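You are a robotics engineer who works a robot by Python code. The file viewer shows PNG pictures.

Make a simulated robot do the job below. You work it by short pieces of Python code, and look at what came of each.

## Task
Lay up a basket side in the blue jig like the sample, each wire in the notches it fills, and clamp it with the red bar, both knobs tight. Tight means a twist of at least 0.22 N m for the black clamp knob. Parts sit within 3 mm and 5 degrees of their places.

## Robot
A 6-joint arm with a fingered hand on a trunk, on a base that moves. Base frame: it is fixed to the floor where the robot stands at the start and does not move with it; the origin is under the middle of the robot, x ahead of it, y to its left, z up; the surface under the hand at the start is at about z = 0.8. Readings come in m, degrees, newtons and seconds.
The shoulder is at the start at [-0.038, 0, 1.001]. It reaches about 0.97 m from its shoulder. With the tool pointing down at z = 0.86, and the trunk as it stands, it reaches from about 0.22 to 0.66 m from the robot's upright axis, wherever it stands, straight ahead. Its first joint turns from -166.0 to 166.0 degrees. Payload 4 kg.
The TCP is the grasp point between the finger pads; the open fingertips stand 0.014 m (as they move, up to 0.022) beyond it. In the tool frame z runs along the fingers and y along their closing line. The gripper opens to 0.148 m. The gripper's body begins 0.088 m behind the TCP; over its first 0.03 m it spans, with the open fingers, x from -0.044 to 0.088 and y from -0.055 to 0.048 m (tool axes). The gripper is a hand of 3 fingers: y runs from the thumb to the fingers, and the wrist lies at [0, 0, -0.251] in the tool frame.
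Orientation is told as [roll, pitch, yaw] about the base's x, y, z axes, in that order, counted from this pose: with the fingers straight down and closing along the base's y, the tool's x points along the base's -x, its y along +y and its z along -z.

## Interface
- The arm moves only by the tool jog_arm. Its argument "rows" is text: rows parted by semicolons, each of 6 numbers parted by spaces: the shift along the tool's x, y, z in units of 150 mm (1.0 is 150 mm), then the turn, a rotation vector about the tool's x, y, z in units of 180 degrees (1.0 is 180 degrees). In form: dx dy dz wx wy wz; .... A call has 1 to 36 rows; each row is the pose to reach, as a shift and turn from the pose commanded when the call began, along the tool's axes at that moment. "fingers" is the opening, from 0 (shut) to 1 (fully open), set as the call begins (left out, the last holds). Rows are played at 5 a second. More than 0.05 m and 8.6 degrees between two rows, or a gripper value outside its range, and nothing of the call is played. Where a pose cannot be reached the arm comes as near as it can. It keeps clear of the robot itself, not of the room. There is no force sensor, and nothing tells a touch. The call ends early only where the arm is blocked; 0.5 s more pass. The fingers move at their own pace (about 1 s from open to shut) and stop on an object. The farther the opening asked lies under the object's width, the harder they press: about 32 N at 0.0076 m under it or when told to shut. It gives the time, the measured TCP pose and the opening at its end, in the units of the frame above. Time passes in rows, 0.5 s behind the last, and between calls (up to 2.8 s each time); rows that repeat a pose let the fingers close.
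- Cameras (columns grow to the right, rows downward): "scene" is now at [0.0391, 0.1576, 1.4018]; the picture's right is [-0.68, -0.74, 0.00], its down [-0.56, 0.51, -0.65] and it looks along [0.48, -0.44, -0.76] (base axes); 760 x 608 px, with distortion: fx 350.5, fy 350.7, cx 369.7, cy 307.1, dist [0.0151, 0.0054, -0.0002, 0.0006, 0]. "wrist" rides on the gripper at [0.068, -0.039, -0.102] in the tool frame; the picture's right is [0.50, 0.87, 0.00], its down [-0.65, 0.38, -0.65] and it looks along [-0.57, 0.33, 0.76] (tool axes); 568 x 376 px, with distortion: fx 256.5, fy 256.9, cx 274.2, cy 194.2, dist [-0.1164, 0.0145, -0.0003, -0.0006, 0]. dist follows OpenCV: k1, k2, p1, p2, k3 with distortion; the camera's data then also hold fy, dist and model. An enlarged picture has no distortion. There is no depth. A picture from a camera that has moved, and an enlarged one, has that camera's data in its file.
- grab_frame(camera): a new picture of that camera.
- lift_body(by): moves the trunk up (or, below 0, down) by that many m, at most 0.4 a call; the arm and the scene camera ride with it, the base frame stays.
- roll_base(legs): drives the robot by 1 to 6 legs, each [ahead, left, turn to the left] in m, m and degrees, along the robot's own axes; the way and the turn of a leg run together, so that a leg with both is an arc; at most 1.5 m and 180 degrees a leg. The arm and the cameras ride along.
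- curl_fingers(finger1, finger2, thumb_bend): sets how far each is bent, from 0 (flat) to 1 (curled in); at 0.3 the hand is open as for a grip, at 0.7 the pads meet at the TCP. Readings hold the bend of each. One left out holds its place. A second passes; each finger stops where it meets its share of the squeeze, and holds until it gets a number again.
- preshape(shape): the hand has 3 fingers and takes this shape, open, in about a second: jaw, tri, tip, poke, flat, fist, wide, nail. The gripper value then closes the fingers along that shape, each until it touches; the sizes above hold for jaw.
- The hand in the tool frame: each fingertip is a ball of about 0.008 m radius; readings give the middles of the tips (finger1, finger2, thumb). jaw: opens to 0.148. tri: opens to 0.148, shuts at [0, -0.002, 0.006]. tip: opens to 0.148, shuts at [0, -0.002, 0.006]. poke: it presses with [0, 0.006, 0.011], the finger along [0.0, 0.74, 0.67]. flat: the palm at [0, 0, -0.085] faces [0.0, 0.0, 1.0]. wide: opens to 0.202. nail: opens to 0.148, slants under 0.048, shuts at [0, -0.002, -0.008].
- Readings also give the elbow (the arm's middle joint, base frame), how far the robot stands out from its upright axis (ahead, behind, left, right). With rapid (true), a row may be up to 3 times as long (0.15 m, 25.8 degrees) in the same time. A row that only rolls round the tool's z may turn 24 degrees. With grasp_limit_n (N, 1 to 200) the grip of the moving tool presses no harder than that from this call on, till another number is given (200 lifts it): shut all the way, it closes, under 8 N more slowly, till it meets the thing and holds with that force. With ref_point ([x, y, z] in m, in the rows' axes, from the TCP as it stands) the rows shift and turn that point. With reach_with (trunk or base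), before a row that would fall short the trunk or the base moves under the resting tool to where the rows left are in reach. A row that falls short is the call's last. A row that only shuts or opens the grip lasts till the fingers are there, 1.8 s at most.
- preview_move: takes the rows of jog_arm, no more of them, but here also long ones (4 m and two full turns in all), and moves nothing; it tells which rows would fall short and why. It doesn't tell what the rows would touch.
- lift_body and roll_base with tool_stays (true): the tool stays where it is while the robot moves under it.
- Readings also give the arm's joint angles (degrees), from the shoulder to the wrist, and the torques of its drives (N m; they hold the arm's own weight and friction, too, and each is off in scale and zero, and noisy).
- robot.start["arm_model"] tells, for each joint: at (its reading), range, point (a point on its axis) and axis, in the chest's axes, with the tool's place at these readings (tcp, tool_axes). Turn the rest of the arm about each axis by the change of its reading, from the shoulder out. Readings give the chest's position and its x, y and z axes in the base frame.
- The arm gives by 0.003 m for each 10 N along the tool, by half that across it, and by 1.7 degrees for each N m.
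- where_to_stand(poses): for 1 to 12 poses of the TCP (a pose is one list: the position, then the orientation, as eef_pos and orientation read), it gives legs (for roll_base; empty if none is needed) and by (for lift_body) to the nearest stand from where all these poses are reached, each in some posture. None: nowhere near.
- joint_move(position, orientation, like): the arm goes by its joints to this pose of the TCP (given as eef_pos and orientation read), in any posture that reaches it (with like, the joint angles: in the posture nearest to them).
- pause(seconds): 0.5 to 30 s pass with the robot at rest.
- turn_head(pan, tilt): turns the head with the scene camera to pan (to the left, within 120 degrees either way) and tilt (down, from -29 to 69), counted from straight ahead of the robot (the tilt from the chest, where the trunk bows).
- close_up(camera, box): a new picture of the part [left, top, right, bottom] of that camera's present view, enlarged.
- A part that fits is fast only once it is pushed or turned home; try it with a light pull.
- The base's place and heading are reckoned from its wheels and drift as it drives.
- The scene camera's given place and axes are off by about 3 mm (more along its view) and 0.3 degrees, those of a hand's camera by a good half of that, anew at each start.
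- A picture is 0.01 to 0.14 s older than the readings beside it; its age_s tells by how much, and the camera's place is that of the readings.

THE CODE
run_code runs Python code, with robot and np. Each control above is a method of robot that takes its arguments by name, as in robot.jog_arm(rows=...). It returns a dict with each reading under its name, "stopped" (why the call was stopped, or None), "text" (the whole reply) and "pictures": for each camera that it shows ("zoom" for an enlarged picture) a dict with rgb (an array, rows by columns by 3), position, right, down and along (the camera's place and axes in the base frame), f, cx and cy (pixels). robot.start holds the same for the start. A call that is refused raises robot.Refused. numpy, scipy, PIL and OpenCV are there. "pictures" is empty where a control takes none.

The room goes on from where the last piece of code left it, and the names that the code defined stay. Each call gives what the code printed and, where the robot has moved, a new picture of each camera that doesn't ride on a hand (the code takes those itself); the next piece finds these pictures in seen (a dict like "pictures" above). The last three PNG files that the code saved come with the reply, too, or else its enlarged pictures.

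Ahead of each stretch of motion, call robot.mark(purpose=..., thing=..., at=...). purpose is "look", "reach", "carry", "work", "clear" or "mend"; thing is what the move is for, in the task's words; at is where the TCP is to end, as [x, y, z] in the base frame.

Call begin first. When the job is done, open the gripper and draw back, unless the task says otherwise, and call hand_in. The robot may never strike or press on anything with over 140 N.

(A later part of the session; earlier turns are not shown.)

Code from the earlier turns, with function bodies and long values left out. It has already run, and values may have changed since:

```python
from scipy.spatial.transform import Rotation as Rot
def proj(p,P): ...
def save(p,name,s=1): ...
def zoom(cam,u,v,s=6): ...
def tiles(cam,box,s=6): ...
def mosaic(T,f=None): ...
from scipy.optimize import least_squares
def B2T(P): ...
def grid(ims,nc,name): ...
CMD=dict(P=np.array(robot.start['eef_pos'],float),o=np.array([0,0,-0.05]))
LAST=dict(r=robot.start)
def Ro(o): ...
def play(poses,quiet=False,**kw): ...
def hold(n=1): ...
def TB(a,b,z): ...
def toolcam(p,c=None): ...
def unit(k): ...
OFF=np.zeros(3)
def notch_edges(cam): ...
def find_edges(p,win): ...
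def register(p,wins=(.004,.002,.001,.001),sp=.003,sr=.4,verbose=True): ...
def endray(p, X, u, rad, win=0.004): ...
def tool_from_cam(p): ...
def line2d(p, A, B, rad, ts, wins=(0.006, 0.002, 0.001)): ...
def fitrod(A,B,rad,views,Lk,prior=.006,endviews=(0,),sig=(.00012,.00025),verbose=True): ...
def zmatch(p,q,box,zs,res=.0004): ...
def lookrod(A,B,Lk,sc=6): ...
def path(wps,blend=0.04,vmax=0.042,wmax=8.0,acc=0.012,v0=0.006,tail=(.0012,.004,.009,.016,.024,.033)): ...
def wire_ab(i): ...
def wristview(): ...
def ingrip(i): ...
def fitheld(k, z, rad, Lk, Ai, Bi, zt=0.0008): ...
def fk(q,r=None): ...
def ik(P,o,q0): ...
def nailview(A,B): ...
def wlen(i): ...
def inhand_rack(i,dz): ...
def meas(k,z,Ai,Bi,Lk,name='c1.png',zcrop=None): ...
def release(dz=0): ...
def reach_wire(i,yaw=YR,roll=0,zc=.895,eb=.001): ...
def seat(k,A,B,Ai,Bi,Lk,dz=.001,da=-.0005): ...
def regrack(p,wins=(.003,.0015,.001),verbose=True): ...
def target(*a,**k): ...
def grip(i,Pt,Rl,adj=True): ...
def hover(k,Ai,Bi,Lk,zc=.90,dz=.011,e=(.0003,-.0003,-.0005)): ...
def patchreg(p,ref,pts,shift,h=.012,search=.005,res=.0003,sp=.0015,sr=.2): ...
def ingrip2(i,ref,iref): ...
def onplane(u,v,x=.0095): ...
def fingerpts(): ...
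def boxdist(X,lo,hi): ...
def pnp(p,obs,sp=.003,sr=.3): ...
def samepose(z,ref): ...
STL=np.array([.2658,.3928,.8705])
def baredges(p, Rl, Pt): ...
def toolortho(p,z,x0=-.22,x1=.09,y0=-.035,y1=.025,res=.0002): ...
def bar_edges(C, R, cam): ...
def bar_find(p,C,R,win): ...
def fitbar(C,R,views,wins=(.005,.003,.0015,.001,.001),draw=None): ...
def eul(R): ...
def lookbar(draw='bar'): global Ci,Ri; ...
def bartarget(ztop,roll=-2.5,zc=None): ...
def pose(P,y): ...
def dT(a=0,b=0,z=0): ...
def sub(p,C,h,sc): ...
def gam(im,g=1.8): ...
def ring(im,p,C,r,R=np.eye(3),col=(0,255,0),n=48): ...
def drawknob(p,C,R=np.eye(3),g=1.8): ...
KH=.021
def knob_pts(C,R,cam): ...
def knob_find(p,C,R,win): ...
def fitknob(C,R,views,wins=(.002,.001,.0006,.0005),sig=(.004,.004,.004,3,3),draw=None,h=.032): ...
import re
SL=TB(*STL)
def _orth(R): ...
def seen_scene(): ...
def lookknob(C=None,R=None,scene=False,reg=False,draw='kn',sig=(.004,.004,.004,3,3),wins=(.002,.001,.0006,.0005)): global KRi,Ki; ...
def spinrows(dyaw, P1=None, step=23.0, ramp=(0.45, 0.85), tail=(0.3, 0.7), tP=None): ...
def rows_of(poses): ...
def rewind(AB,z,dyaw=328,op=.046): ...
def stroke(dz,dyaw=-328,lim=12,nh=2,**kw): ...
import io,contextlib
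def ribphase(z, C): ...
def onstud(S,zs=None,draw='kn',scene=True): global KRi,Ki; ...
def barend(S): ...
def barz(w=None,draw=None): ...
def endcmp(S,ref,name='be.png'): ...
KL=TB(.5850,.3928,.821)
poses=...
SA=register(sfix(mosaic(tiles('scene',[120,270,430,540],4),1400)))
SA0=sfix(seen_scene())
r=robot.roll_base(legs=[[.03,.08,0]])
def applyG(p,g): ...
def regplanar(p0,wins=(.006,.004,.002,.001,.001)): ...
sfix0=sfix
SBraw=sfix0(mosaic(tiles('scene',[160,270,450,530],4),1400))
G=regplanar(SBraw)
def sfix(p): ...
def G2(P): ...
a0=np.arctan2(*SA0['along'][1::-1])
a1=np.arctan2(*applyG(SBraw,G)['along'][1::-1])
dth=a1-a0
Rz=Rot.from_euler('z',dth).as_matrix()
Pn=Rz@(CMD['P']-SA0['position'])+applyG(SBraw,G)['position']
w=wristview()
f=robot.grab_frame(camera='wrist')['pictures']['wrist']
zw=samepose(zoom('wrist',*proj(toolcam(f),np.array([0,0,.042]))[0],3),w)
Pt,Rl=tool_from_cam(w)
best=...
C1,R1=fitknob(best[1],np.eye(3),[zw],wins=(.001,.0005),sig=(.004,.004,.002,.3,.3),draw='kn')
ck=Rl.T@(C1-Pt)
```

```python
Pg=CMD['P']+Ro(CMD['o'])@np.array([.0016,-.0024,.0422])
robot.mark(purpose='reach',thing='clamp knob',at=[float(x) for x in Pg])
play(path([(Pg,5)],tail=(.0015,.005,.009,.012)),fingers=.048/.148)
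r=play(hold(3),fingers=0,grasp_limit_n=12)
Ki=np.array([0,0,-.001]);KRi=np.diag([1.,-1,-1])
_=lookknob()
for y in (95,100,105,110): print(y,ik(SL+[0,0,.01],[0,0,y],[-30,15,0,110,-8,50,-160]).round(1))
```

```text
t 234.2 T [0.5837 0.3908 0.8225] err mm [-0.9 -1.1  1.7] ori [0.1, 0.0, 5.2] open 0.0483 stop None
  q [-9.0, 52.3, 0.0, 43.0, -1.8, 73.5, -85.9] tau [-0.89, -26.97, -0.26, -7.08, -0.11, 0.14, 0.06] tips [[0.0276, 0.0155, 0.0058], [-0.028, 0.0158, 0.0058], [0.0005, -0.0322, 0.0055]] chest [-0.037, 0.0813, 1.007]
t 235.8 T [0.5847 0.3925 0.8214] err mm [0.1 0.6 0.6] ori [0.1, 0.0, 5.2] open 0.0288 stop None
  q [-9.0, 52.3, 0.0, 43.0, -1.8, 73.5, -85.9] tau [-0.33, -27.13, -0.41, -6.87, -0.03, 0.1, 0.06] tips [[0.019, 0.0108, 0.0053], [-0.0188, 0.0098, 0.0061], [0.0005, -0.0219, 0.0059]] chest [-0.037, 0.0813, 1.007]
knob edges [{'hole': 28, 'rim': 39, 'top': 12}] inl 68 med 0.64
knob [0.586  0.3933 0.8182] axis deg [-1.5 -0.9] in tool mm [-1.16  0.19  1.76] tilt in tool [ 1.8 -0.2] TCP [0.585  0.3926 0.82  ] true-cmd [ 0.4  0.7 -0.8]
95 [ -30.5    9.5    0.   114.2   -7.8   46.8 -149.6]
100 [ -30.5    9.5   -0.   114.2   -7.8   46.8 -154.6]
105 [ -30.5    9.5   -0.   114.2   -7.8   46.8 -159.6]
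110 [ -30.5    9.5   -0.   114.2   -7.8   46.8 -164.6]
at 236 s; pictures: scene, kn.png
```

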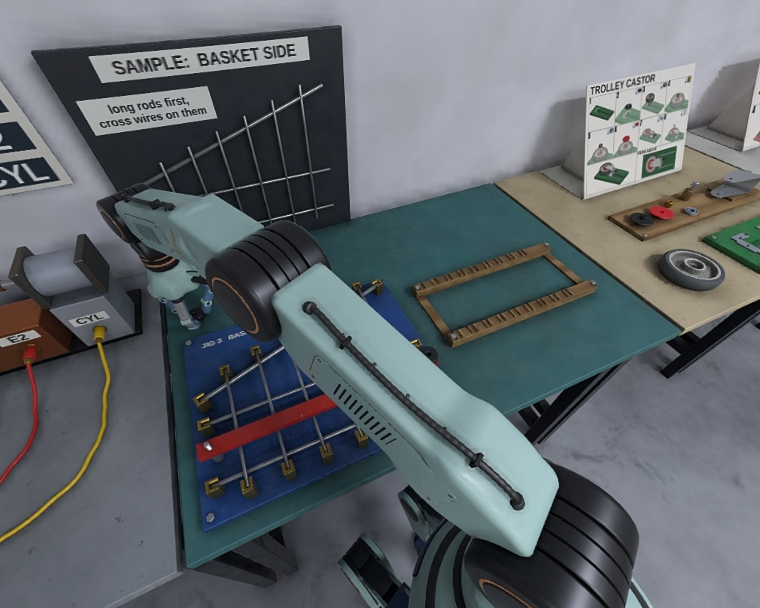

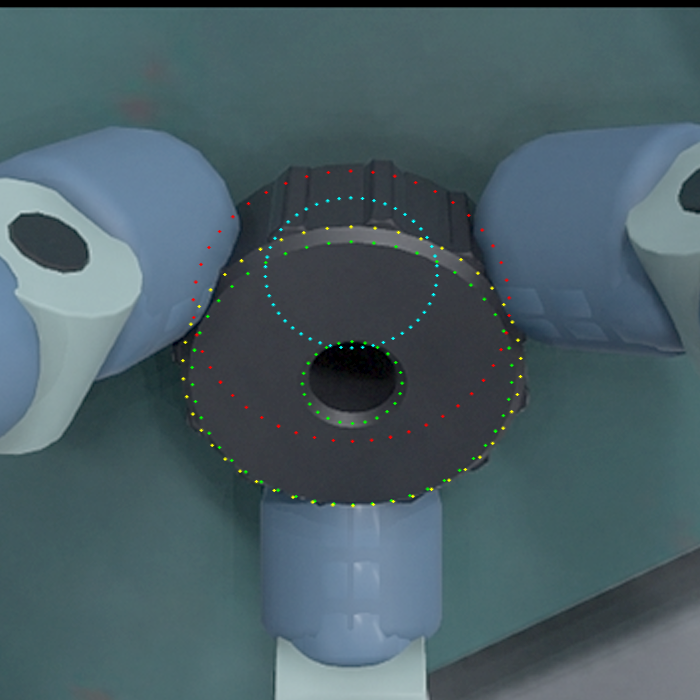

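```python
Ki=np.array([0,0,.0003]);KRi=np.diag([1.,-1,-1])
_=lookknob(sig=(.002,.002,.001,.3,.3),draw=None)
YS=109
Ph=SL+np.array([0,0,KH+.005])-Ro([0,0,YS])@Ki-OFF
P0=CMD['P'].copy()
poses=path([(P0+dT(-.01,-.002,.07),11),(TB(.325,.392,.915),92),(Ph,YS)],blend=[.045,.05])
pv=robot.preview_move(rows=rows_of(poses))['text'];print(len(poses),pv);assert 'every row is in reach' in pv
robot.mark(purpose='carry',thing='clamp knob',at=[float(x) for x in SL+[0,0,.011]])
play(poses)
C,R,z,w=lookknob(reg=True,scene=True,sig=(.004,.004,.004,1,1))
print('hub bottom - stud top',np.round((B2T(C-R[:,2]*KH)-STL)*1e3,1))
zs=sfix(zoom('scene',*proj(sfix(seen_scene()),SL)[0],6));ims=[]
for p in (z,zs):
    hp=.03*p['f']/np.linalg.norm(SL-p['position']);q=sub(p,SL,hp,700.5/(2*hp));im=gam(q['rgb'],1.5).copy()
    ring(im,q,np.r_[SL[:2],.857],.004,n=24);ring(im,q,SL,.003,col=(255,0,0),n=24);ims.append(im)
grid(ims,2,'st.png')
```

```text
knob edges [{'hole': 28, 'rim': 41, 'top': 12}] inl 69 med 0.58
knob [0.5853 0.3923 0.8199] axis deg [-0. -0.] in tool mm [-0.13 -0.38  0.11] tilt in tool [ 0. -0.] TCP [0.585  0.3926 0.82  ] true-cmd [ 0.4  0.7 -0.8]
20 every row is in reach
fingertips at the last pose, as now bent (base frame): [[0.37, 0.264, 0.893], [0.359, 0.301, 0.892], [0.395, 0.293, 0.892]]
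t 240.2 T [0.2657 0.3915 0.8974] err mm [ 0.5 -0.2 -0. ] ori [-0.1, -0.2, 109.5] open 0.0286 stop None
  q [-30.7, 7.6, 0.0, 113.5, -7.4, 49.2, -164.4] tau [-1.27, -15.18, -0.34, -5.72, -0.05, 0.01, 0.0] tips [[0.019, 0.0108, 0.0053], [-0.019, 0.0111, 0.0072], [0.0005, -0.0219, 0.0059]] chest [-0.0371, 0.0813, 1.007]
reg n 47 inl 44 notches 7 d mm [0.31 0.59 1.15] deg [-0.15 -0.19 -0.33] med 0.34
knob edges [{'hole': 28, 'rim': 40, 'top': 2}, {'hole': 23, 'rim': 38, 'top': 15}] inl 63 med 2.51
knob [0.2663 0.3925 0.8987] axis deg [-1.4 -4.5] in tool mm [ 1.17  0.3  -0.75] tilt in tool [2.4 3.7] TCP [0.2658 0.3936 0.898 ] true-cmd [0.6 1.8 0.5]
hub bottom - stud top [1.  1.3 7.3]
at 240 s; pictures: scene, kn.png, st.png
```

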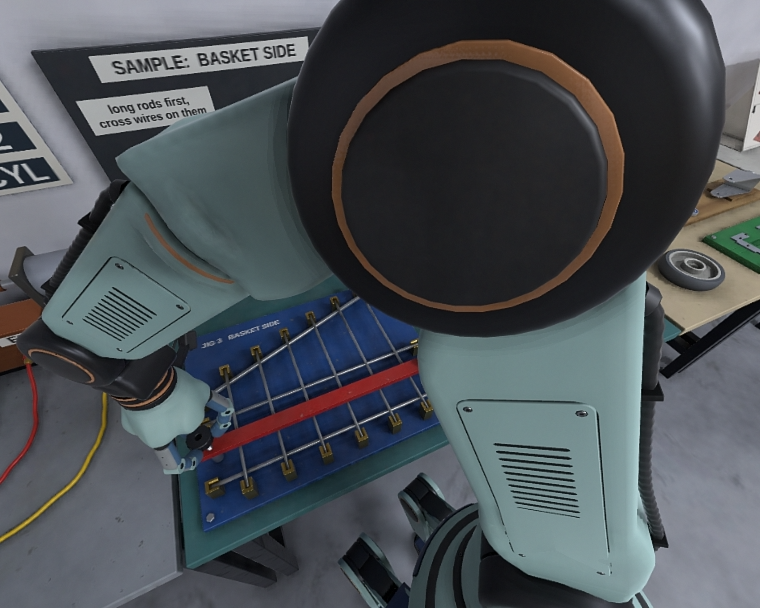

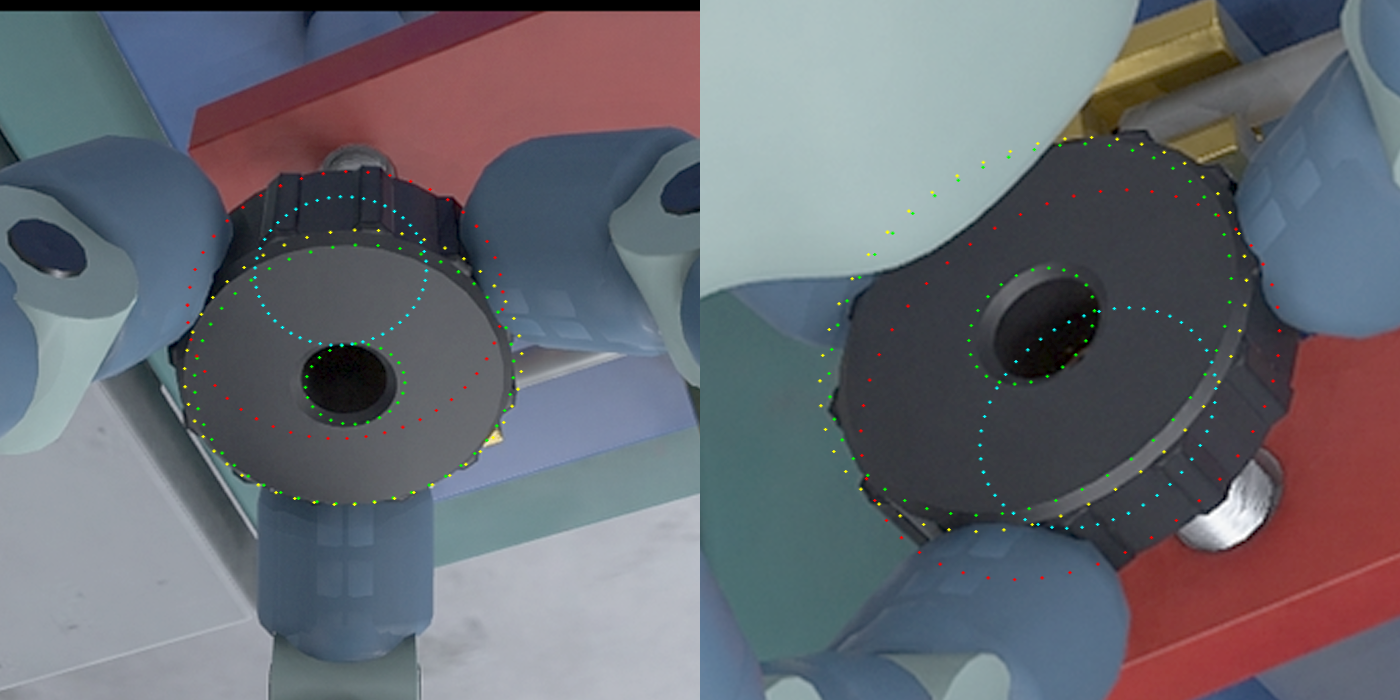

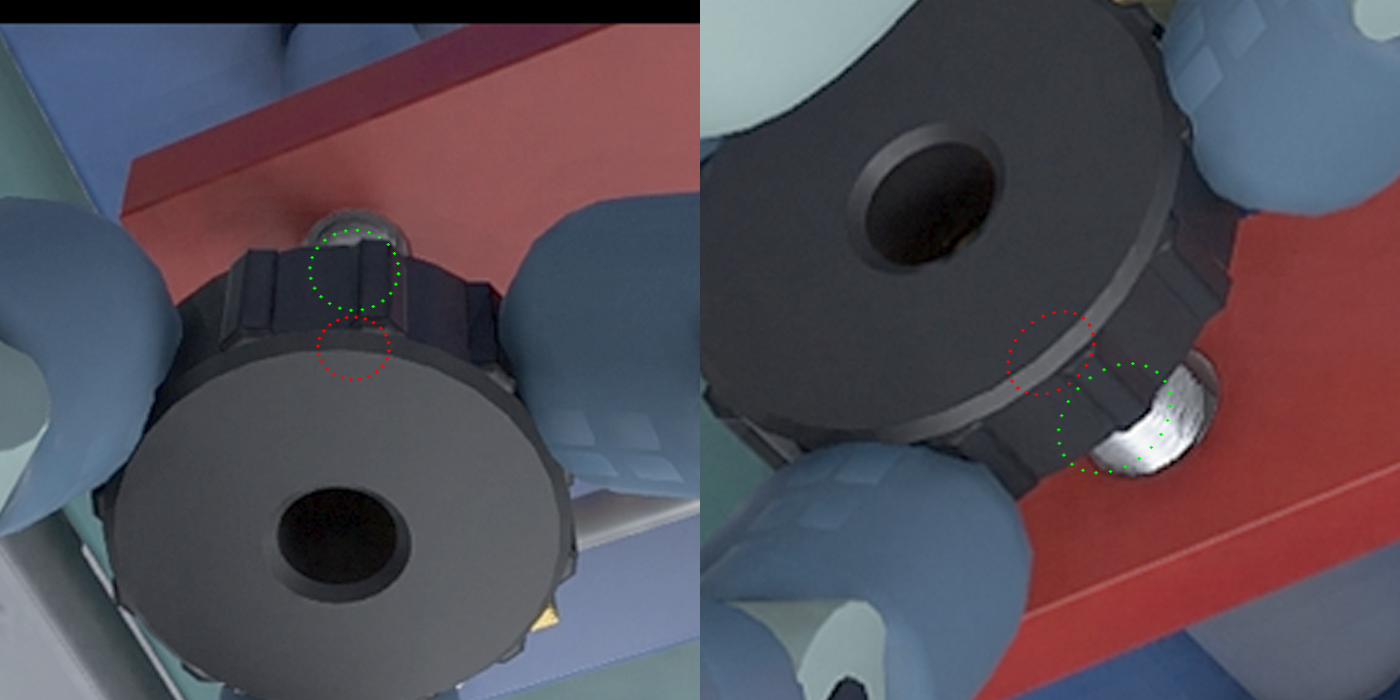

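```python
SBraw=sfix0(mosaic(tiles('scene',[160,280,450,530],4),1400));print(SBraw['position'])
G=regplanar(SBraw)
SB=register(applyG(SBraw,G))
Ki=np.array([0,-.0004,.0001]);KRi=np.diag([1.,-1,-1])
C,R,z,w=lookknob(reg=True,scene=True,sig=(.004,.004,.004,1,1),wins=(.003,.002,.001,.0006,.0005))
print('hub bottom - stud top',np.round((B2T(C-R[:,2]*KH)-STL)*1e3,1))
zs=sfix(zoom('scene',*proj(sfix(seen_scene()),SL)[0],6));ims=[]
for p in (z,zs):
    hp=.03*p['f']/np.linalg.norm(SL-p['position']);q=sub(p,SL,hp,700.5/(2*hp));im=gam(q['rgb'],1.5).copy()
    ring(im,q,np.r_[SL[:2],.8565],.004,n=24);ring(im,q,SL,.003,col=(255,0,0),n=24);ims.append(im)
grid(ims,2,'st.png')
```

```text
[0.0728 0.2366 1.4012]
planar n 132 inl 126 med 0.2 g mm [0.99 0.53] deg 0.07
reg n 133 inl 126 notches 14 d mm [ 0.27 -0.03  0.3 ] deg [-0.03  0.01 -0.01] med 0.26
reg n 47 inl 44 notches 7 d mm [0.63 0.38 0.97] deg [-0.29 -0.2  -0.36] med 0.34
knob edges [{'hole': 28, 'rim': 44, 'top': 0}, {'hole': 26, 'rim': 36, 'top': 16}] inl 127 med 0.74
knob [0.2666 0.3936 0.8983] axis deg [ 0.7 -0. ] in tool mm [ 0.31 -0.59 -0.34] tilt in tool [ 0.  -0.7] TCP [0.2659 0.3935 0.898 ] true-cmd [0.7 1.7 0.6]
hub bottom - stud top [0.5 0.8 6.8]
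at 240 s; pictures: kn.png, st.png
```

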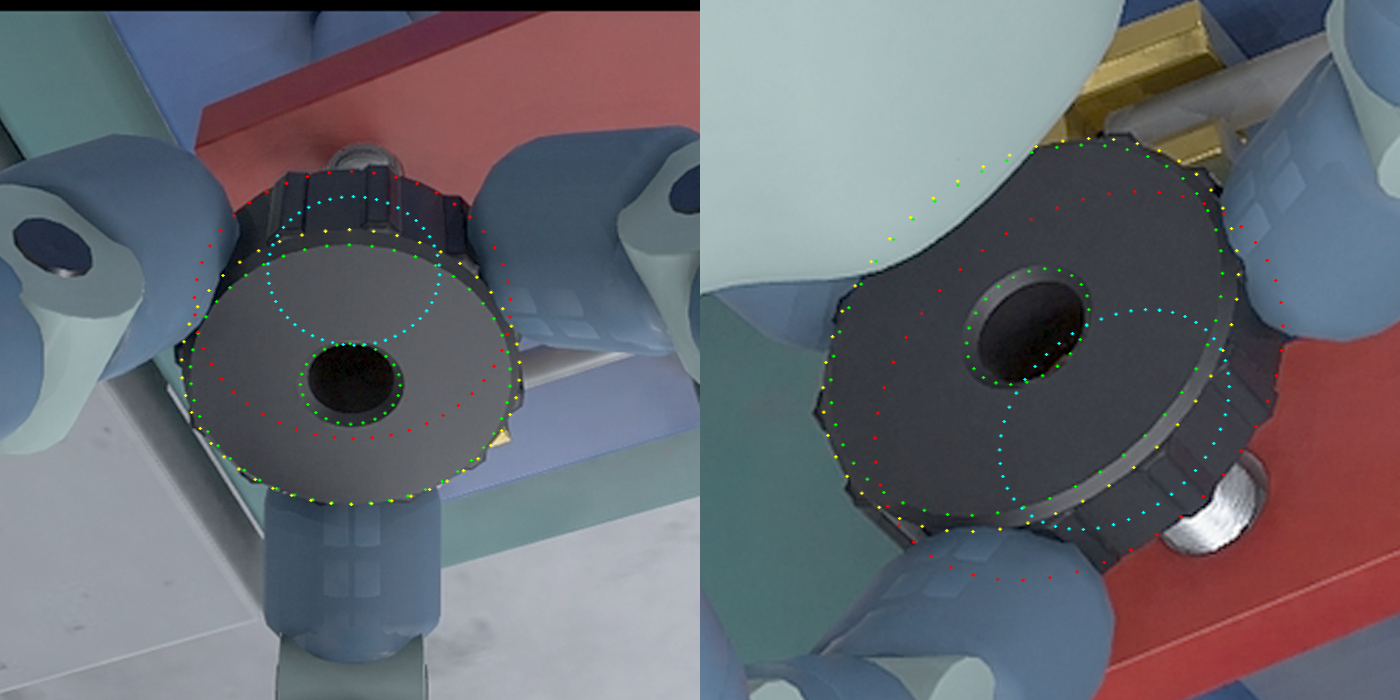

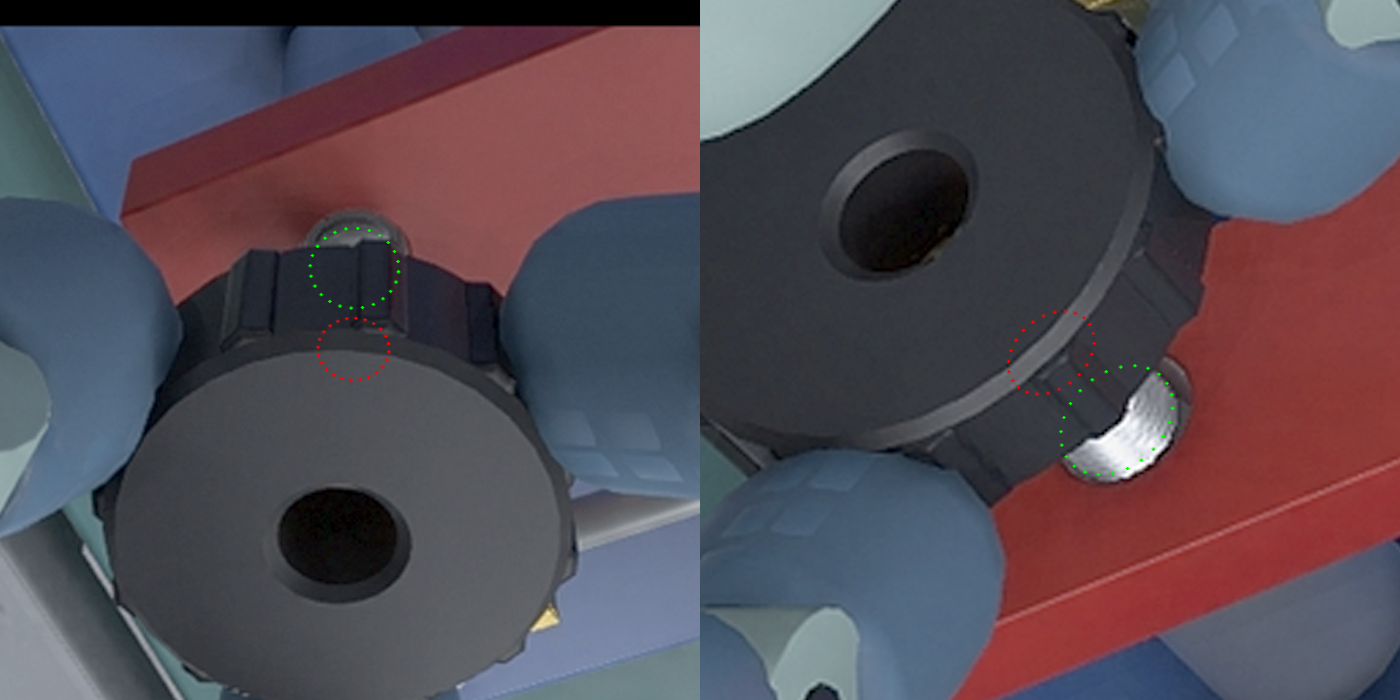

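```python
P0=CMD['P'].copy();o0=CMD['o'].copy()
play([(P0+dT(-.0004*t,-.0008*t,-.011*tz),o0) for t,tz in ((.7,.12),(1,.35),(1,.6),(1,.83),(1,1))])
C,R,z,w=lookknob(reg=True,scene=True,sig=(.004,.004,.004,1,1))
e=B2T(C-R[:,2]*KH)-STL;print('hub bottom - stud top',np.round(e*1e3,1))
if e[2]<-.003:
    P0=CMD['P'].copy();dz=(.8823-C[2])-.0028
    play([(P0+dT(-e[0]*.5*t,-e[1]*.5*t,dz*tz),o0) for t,tz in ((.7,.2),(1,.48),(1,.73),(1,.9),(1,1))])
    C,z,w=onstud(SL,zs=np.arange(.881,.8841,.001))
```

```text
t 241.6 T [0.2634 0.3909 0.888 ] err mm [-1.4 -0.1  1.6] ori [-0.1, -0.2, 109.4] open 0.0286 stop None
  q [-30.5, 8.3, 0.0, 114.5, -7.6, 47.5, -164.3] tau [-0.29, -14.33, -0.39, -5.61, -0.02, 0.18, 0.01] tips [[0.019, 0.0108, 0.0053], [-0.0189, 0.0111, 0.0059], [0.0005, -0.0219, 0.0059]] chest [-0.037, 0.0813, 1.007]
reg n 46 inl 44 notches 7 d mm [-1.14  0.38  2.66] deg [ 0.13 -0.09 -0.51] med 0.32
knob edges [{'hole': 28, 'rim': 47, 'top': 0}, {'hole': 26, 'rim': 36, 'top': 14}] inl 130 med 0.57
knob [0.2651 0.3922 0.8886] axis deg [0.  0.3] in tool mm [ 0.43 -0.64 -0.52] tilt in tool [-0.3 -0.6] TCP [0.2643 0.3922 0.8881] true-cmd [-0.4  1.2  1.7]
hub bottom - stud top [-0.7 -0.7 -2.9]
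at 242 s; pictures: scene, kn.png
```

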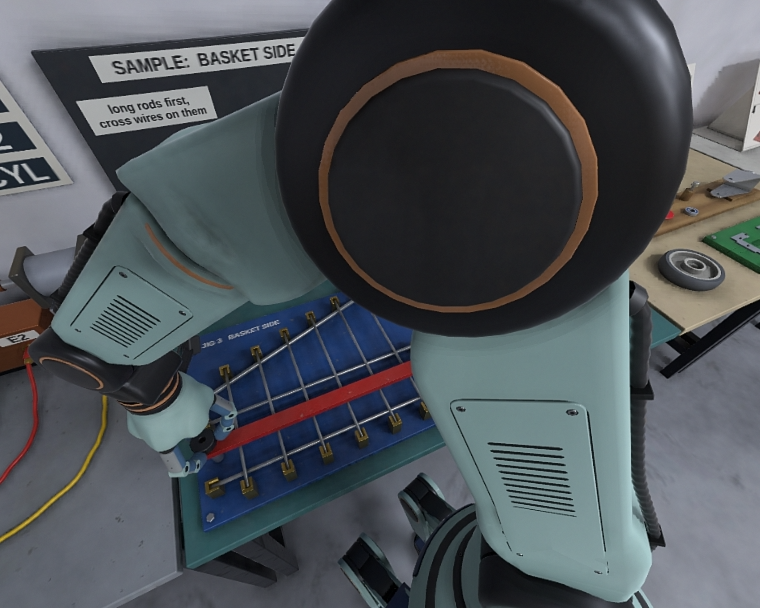

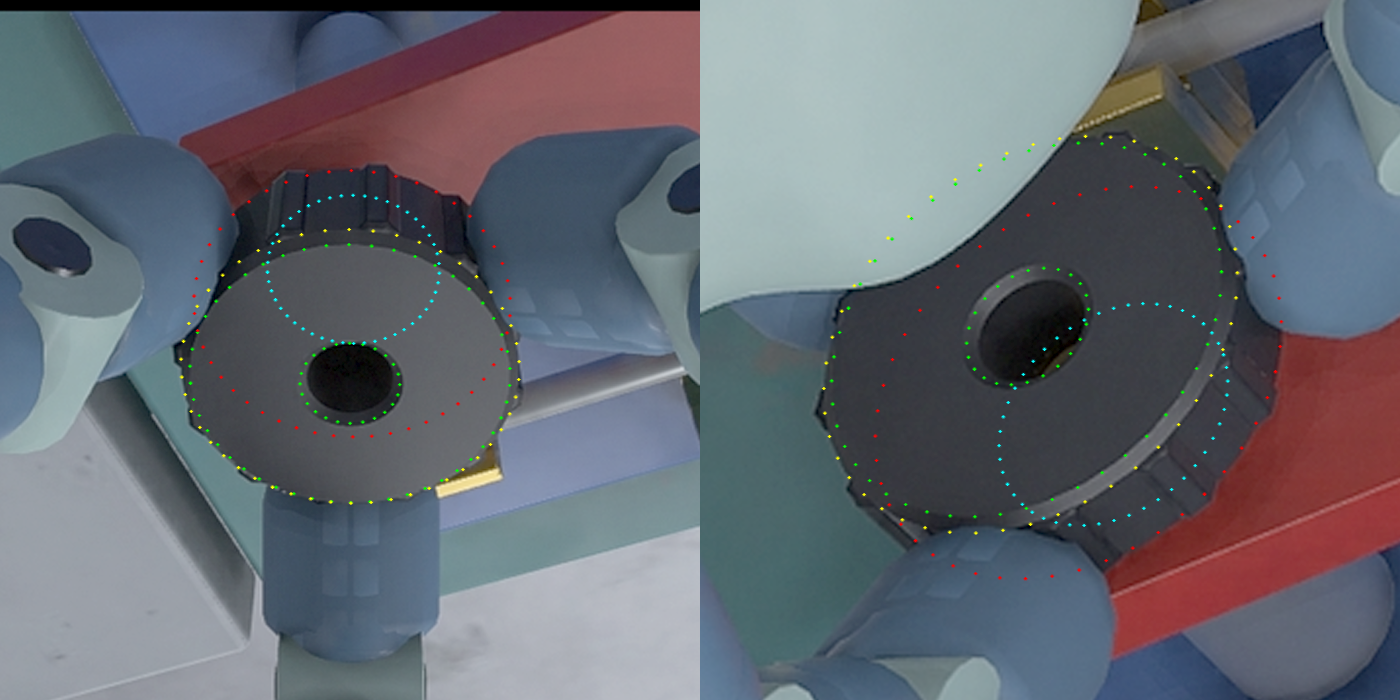

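```python
P0=CMD['P'].copy();dz=-.0082
play([(P0+dT(.0007*t,.0006*t,dz*tz),o0) for t,tz in ((.8,.17),(1,.45),(1,.72),(1,.9),(1,1))])
C,z,w=onstud(SL,zs=np.arange(.881,.8881,.001))
```

```text
t 242.6 T [0.2656 0.3911 0.8819] err mm [ 0.2 -0.5  3.7] ori [-0.2, -0.2, 109.4] open 0.0281 stop None
  q [-30.3, 9.0, 0.0, 114.6, -7.5, 46.6, -164.5] tau [1.13, -12.63, -0.14, -4.82, -0.56, -0.35, 0.0] tips [[0.019, 0.0108, 0.0053], [-0.0189, 0.0111, 0.0059], [0.0003, -0.0206, 0.0063]] chest [-0.0375, 0.0813, 1.007]
knob edges [{'hole': 28, 'rim': 49, 'top': 0}, {'hole': 28, 'rim': 39, 'top': 14}] inl 129 med 0.77
knob [0.2656 0.3926 0.8831] in tool mm [ 0.04 -0.01 -0.98] TCP [0.2656 0.3927 0.8821] true-cmd [0.1 1.1 3.9] yaw 109.36 cmd 108.99999999999999 rib world 9.0 rib in hand 19.6
at 243 s; pictures: scene, kn.png
```

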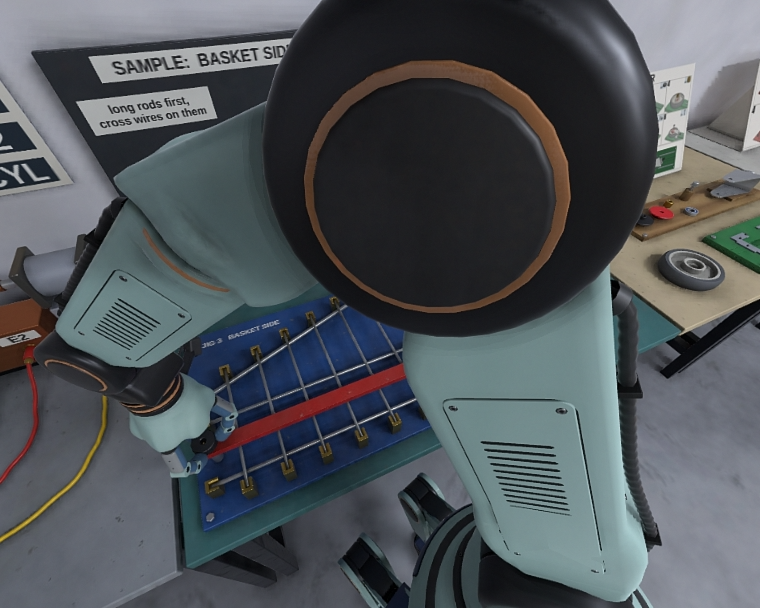

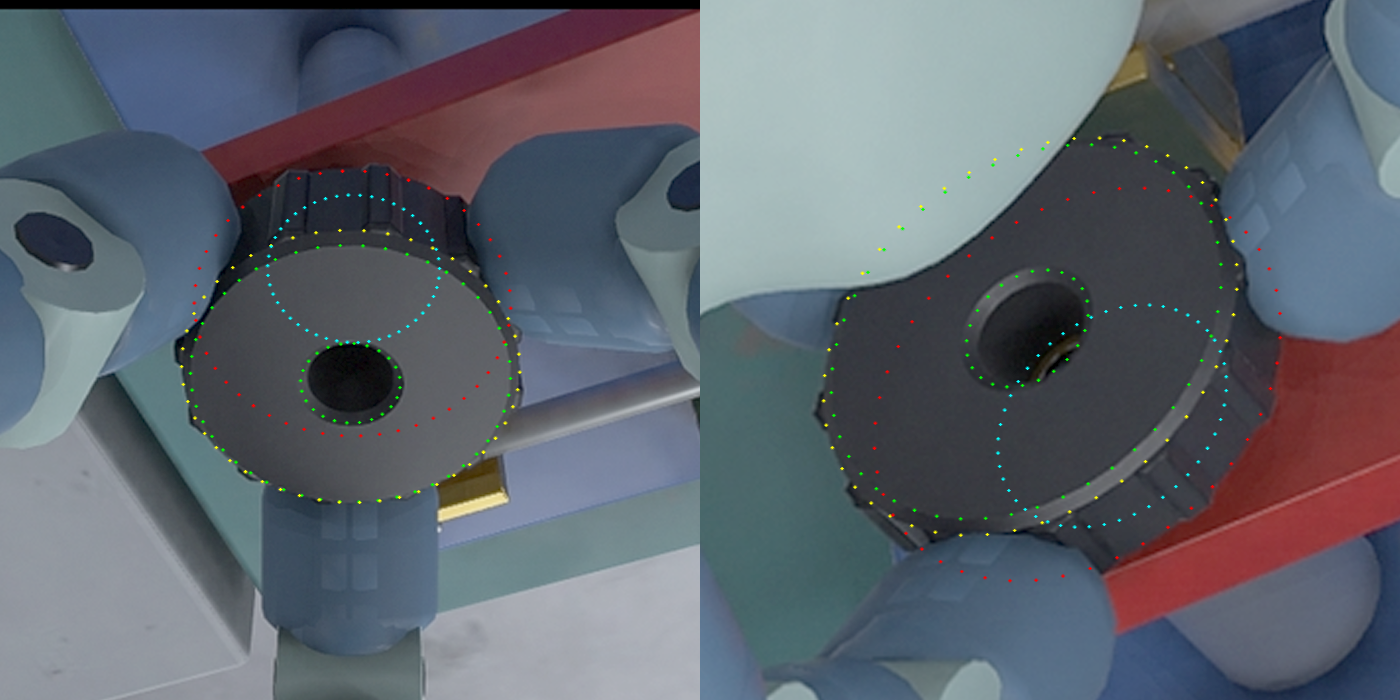

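```python
CMD['o']=np.array([0,0,109.])
AB=(.2656,.3917)
PA=TB(*AB,.8785)
robot.mark(purpose='work',thing='clamp knob',at=[float(x) for x in TB(*AB,.877)])
poses=spinrows(-328,PA);pv=robot.preview_move(rows=rows_of(poses))['text'];print(pv);assert 'every row is in reach' in pv
play(poses)
C,z,w=onstud(SL,zs=np.arange(.880,.8841,.001))
```

```text
every row is in reach
fingertips at the last pose, as now bent (base frame): [[0.383, 0.265, 0.874], [0.353, 0.289, 0.873], [0.388, 0.302, 0.873]]
t 246.2 T [0.2646 0.3907 0.8806] err mm [-1.  -1.   2.1] ori [-0.3, -0.2, 141.3] open 0.0296 stop None
  q [-30.2, 9.0, 0.0, 114.8, -7.5, 46.3, 163.5] tau [-0.33, -12.28, -0.35, -3.74, -0.29, 0.34, 0.0] tips [[0.0178, 0.0112, 0.0047], [-0.0191, 0.0102, 0.005], [0.0005, -0.0216, 0.0052]] chest [-0.0372, 0.0814, 1.007]
knob edges [{'hole': 28, 'rim': 49, 'top': 1}, {'hole': 21, 'rim': 31, 'top': 14}] inl 118 med 0.59
knob [0.2659 0.3928 0.8815] in tool mm [-0.09 -0.49 -1.49] TCP [0.2658 0.3923 0.88  ] true-cmd [0.2 0.6 1.5] yaw -218.3 cmd -219.0 rib world 10.2 rib in hand 18.5
at 246 s; pictures: scene, kn.png
```

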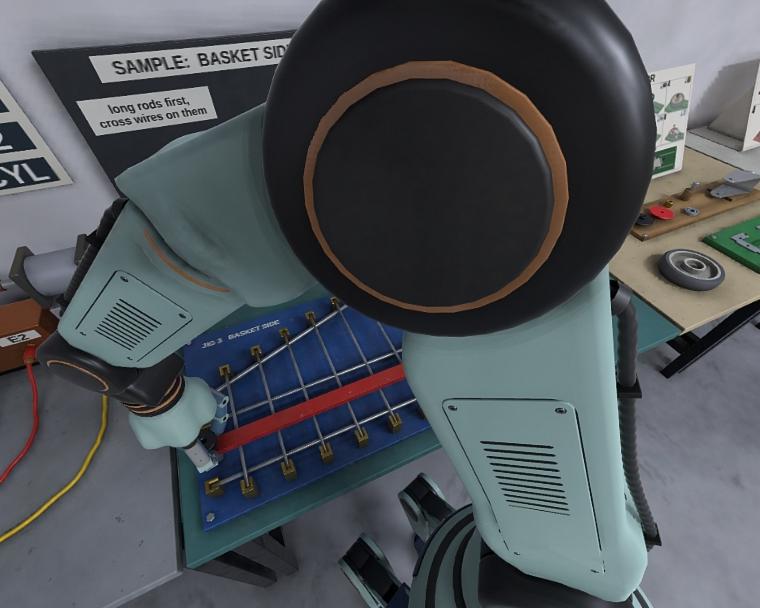

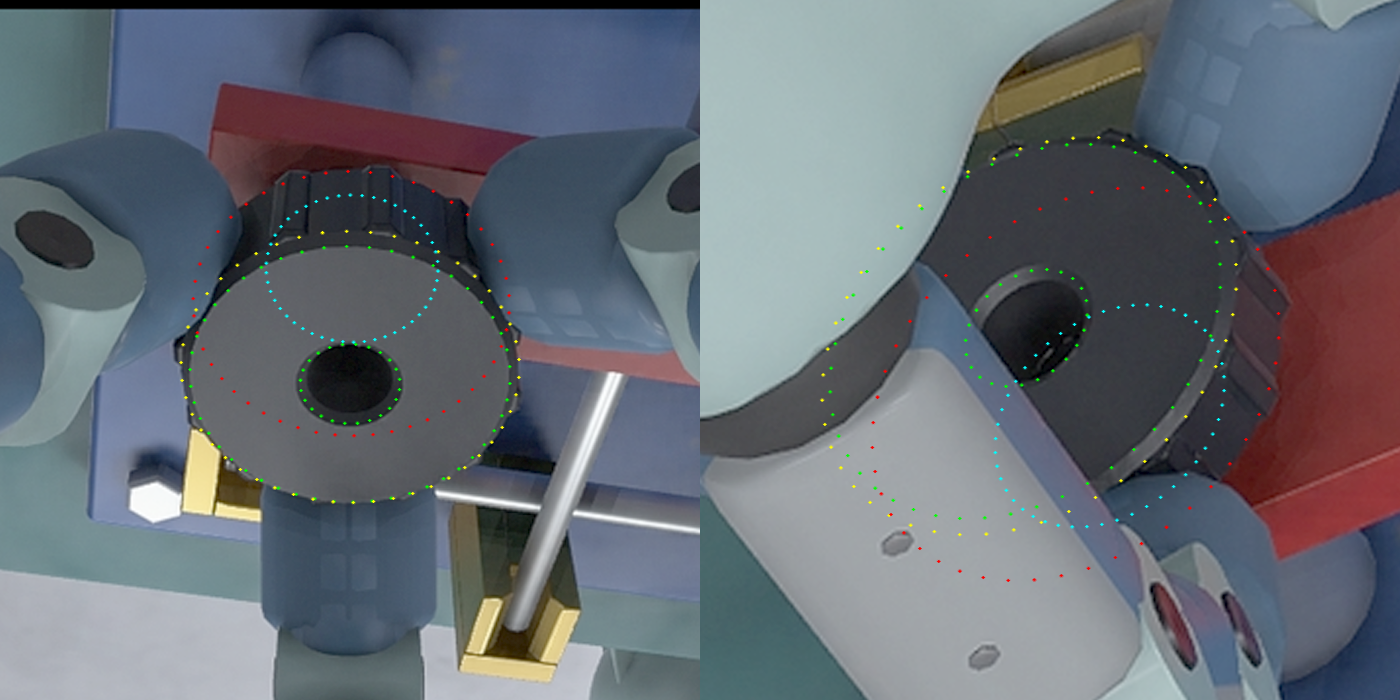

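```python
AB=(.2657,.3920)
rewind(AB,.8806);stroke(-.0012)
rewind(AB,.8794);stroke(-.0012)
C,z,w=onstud(SL,zs=np.arange(.877,.8821,.001))
```

```text
t 255.3 T [0.2654 0.3901 0.8809] err mm [-0.3 -1.9  1.5] ori [0.0, 0.0, 141.0] open 0.0286 stop None
  q [-30.4, 9.2, 0.0, 114.5, -7.9, 46.8, 164.2] tau [-0.42, -15.59, -0.44, -5.57, 0.03, -0.01, 0.01] tips [[0.0182, 0.0108, 0.0051], [-0.02, 0.0112, 0.0066], [0.0001, -0.022, 0.0055]] chest [-0.037, 0.0812, 1.007]
t 264.5 T [0.2653 0.3912 0.8779] err mm [-0.4 -0.8 -0.3] ori [-0.3, -0.1, 141.3] open 0.0283 stop None
  q [-30.3, 9.3, 0.0, 114.8, -7.6, 46.2, 163.8] tau [-1.11, -15.66, -0.18, -6.67, -0.15, 0.19, 0.01] tips [[0.0191, 0.0119, 0.0058], [-0.0191, 0.0119, 0.0063], [0.0007, -0.0203, 0.0053]] chest [-0.0369, 0.0814, 1.007]
knob edges [{'hole': 28, 'rim': 44, 'top': 1}, {'hole': 22, 'rim': 32, 'top': 12}] inl 103 med 0.89
knob [0.2658 0.3929 0.879 ] in tool mm [-0.37  0.31 -1.03] TCP [0.2662 0.3931 0.878 ] true-cmd [ 0.5  1.1 -0.2] yaw -218.87 cmd -219.0 rib world 13.6 rib in hand 22.4
at 265 s; pictures: scene, kn.png
```

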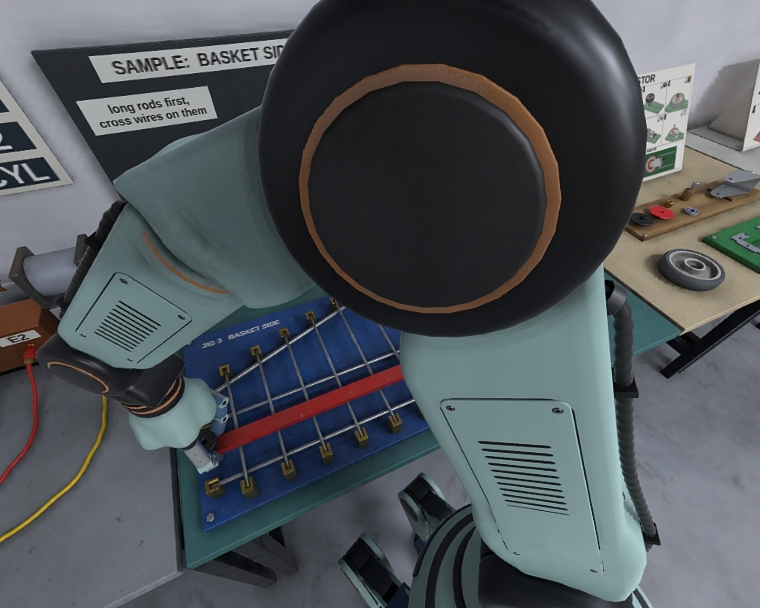

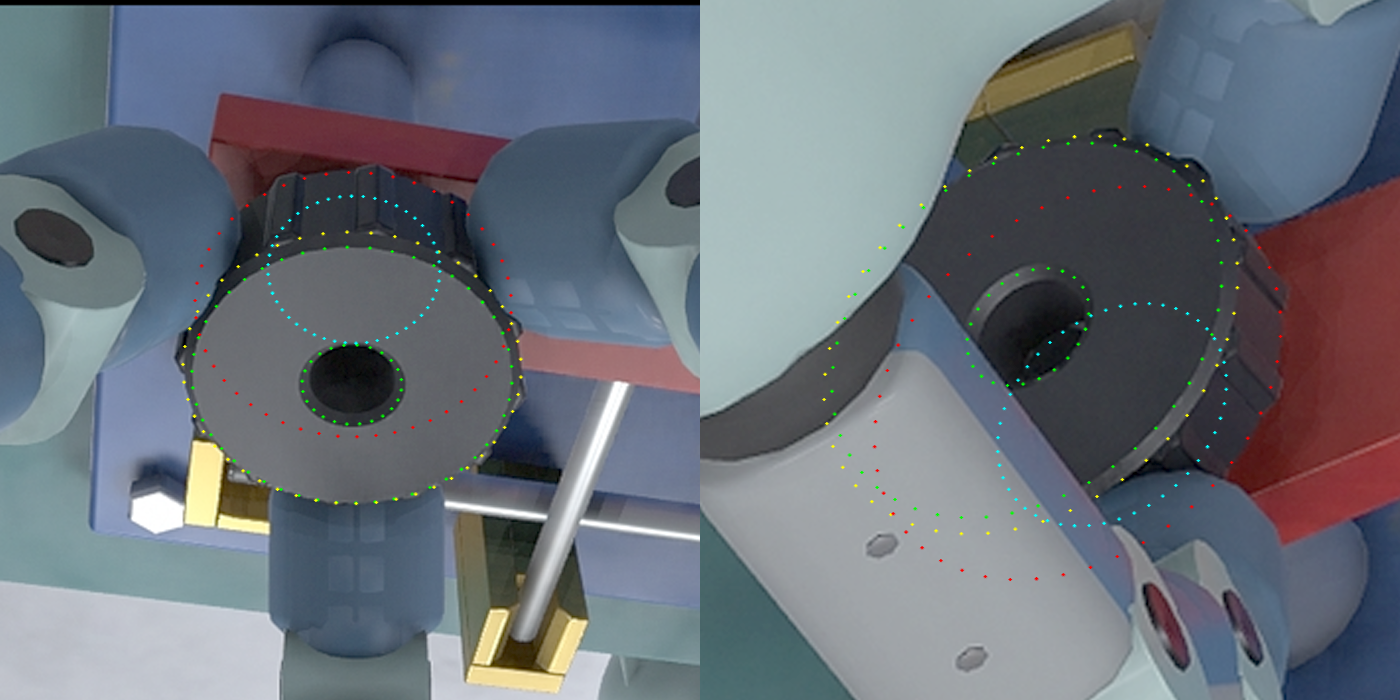

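```python
r=robot.grab_frame(camera='wrist');print([k for k in r.keys()]);print(r['text'][:600])
def tau(n=6):
    out=[]
    for i in range(n):
        r=robot.grab_frame(camera='wrist')
        if 'joint torques' not in r: return None
        out.append(r['joint torques'][6])
    return np.array(out)
print(tau())
rewind(AB,.8783);stroke(-.0011)
C,z,w=onstud(SL,zs=np.arange(.876,.8801,.001));print(tau())
```

```text
['stopped', 'text', 'taken', 'pictures']
taken
None
t 273.7 T [0.2636 0.3906 0.877 ] err mm [-2.1 -1.4 -0.2] ori [-0.1, 0.0, 141.2] open 0.0292 stop None
  q [-30.3, 9.4, 0.0, 114.9, -7.7, 46.0, 164.0] tau [-0.96, -16.41, -0.55, -6.39, -0.16, 0.17, 0.03] tips [[0.0189, 0.0113, 0.005], [-0.02, 0.0111, 0.0056], [-0.001, -0.0209, 0.0053]] chest [-0.037, 0.0813, 1.007]
knob edges [{'hole': 28, 'rim': 45, 'top': 0}, {'hole': 25, 'rim': 33, 'top': 14}] inl 113 med 0.82
knob [0.2658 0.3929 0.8779] in tool mm [-0.11 -0.   -1.13] TCP [0.2659 0.3928 0.8768] true-cmd [ 0.2  0.8 -0.4] yaw -218.74 cmd -219.0 rib world 13.4 rib in hand 22.2
None
at 274 s; pictures: scene, kn.png
```

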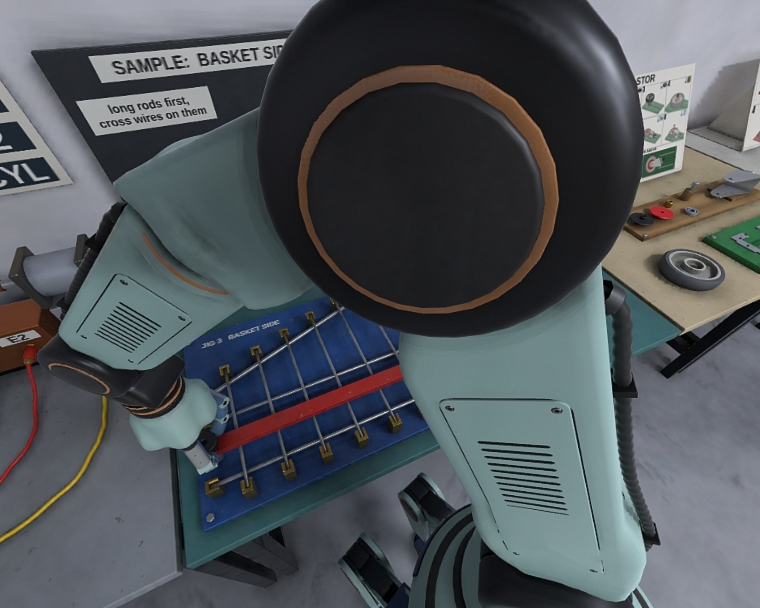

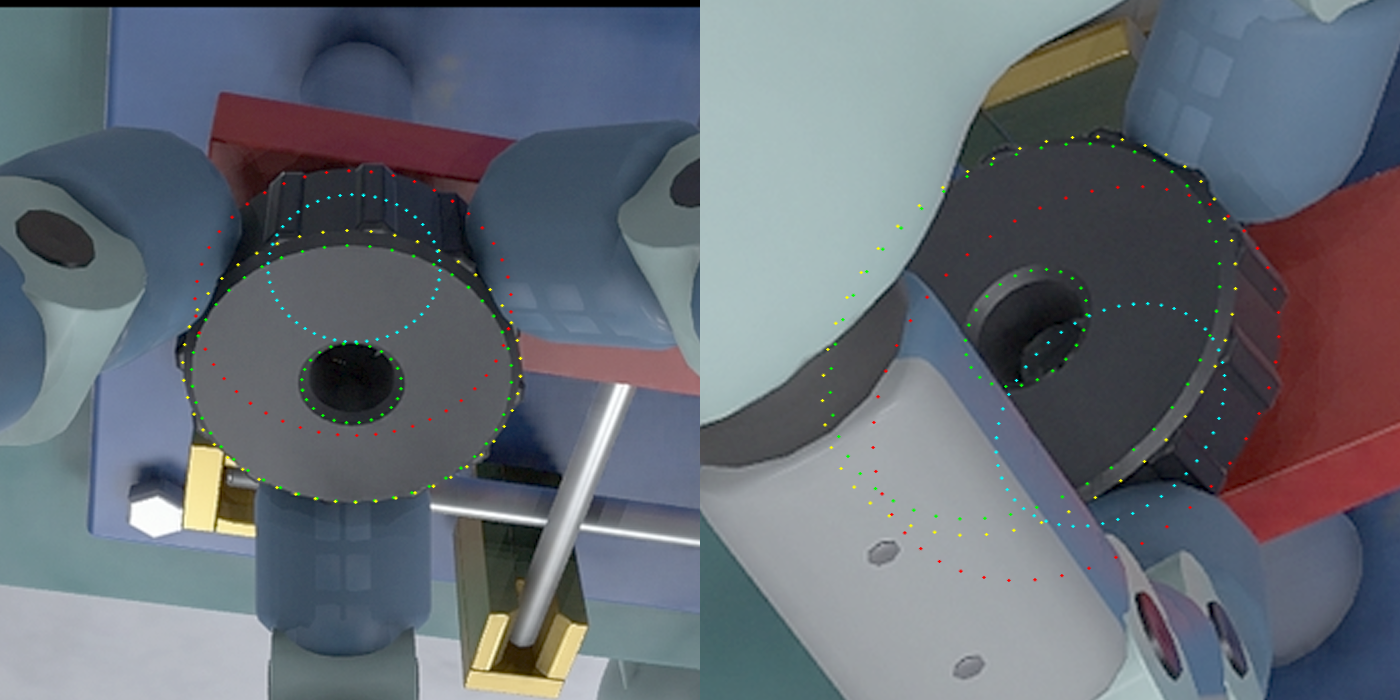

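```python
rewind(AB,.8774);stroke(-.0004,dyaw=-140,lim=16,nh=3)
C,z,w=onstud(SL,zs=np.arange(.876,.8791,.001))
```

```text
t 281.2 T [0.2642 0.3893 0.8779] err mm [-1.5 -2.7  0.9] ori [-0.1, 0.1, -30.6] open 0.0259 stop None
  q [-30.4, 9.4, 0.0, 114.8, -8.0, 46.4, -23.9] tau [-2.2, -16.55, -0.57, -7.03, 0.49, -0.72, 0.2] tips [[0.022, 0.0074, 0.0047], [-0.0178, 0.0123, 0.0059], [0.0002, -0.0214, 0.006]] chest [-0.037, 0.081, 1.007]
knob edges [{'hole': 28, 'rim': 39, 'top': 15}, {'hole': 28, 'rim': 40, 'top': 12}] inl 116 med 1.06
knob [0.2656 0.3928 0.878 ] in tool mm [ 0.89  0.58 -0.15] TCP [0.2663 0.3921 0.8779] true-cmd [0.6 0.1 0.9] yaw -30.2 cmd -31.0 rib world 4.6 rib in hand 4.8
at 281 s; pictures: scene, kn.png
```

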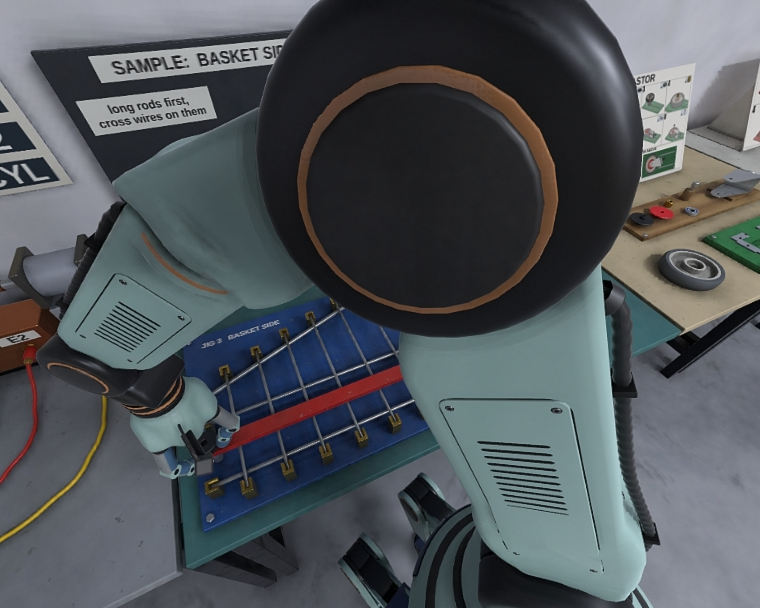

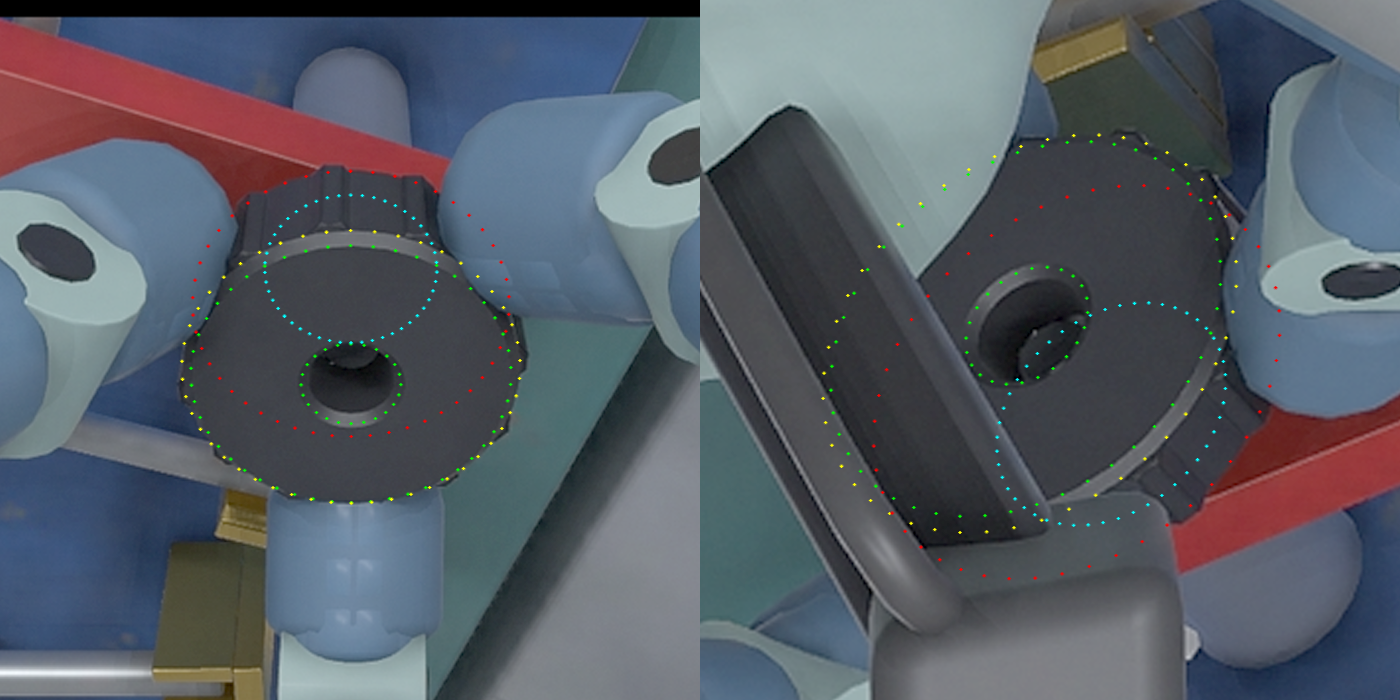

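```python
def nudge(d,**kw):
    o0=CMD['o'].copy();n=max(2,int(np.ceil(abs(d)/7)))
    return play([(CMD['P'].copy(),o0+np.array([0,0,d*(i+1)/n])) for i in range(n)],**kw)
nudge(-12,fingers=0,grasp_limit_n=24)
C,z,w=onstud(SL,zs=np.arange(.876,.8791,.001))
```

```text
t 282.0 T [0.264  0.3883 0.8762] err mm [-1.7 -3.7 -0.8] ori [0.1, -0.2, -42.5] open 0.0269 stop None
  q [-30.4, 9.2, 0.0, 115.2, -8.1, 46.0, -11.9] tau [-0.54, -16.23, -0.21, -8.32, 0.19, -1.13, 0.25] tips [[0.022, 0.0074, 0.0047], [-0.0193, 0.011, 0.0061], [0.0005, -0.018, 0.0067]] chest [-0.0373, 0.0811, 1.007]
knob edges [{'hole': 28, 'rim': 32, 'top': 16}, {'hole': 28, 'rim': 31, 'top': 15}] inl 118 med 0.7
knob [0.2657 0.3929 0.8778] in tool mm [ 0.56  1.29 -0.93] TCP [0.2657 0.3915 0.8769] true-cmd [ 0.  -0.5 -0.1] yaw -42.45 cmd -43.0 rib world 22.9 rib in hand 5.4
at 282 s; pictures: scene, kn.png
```

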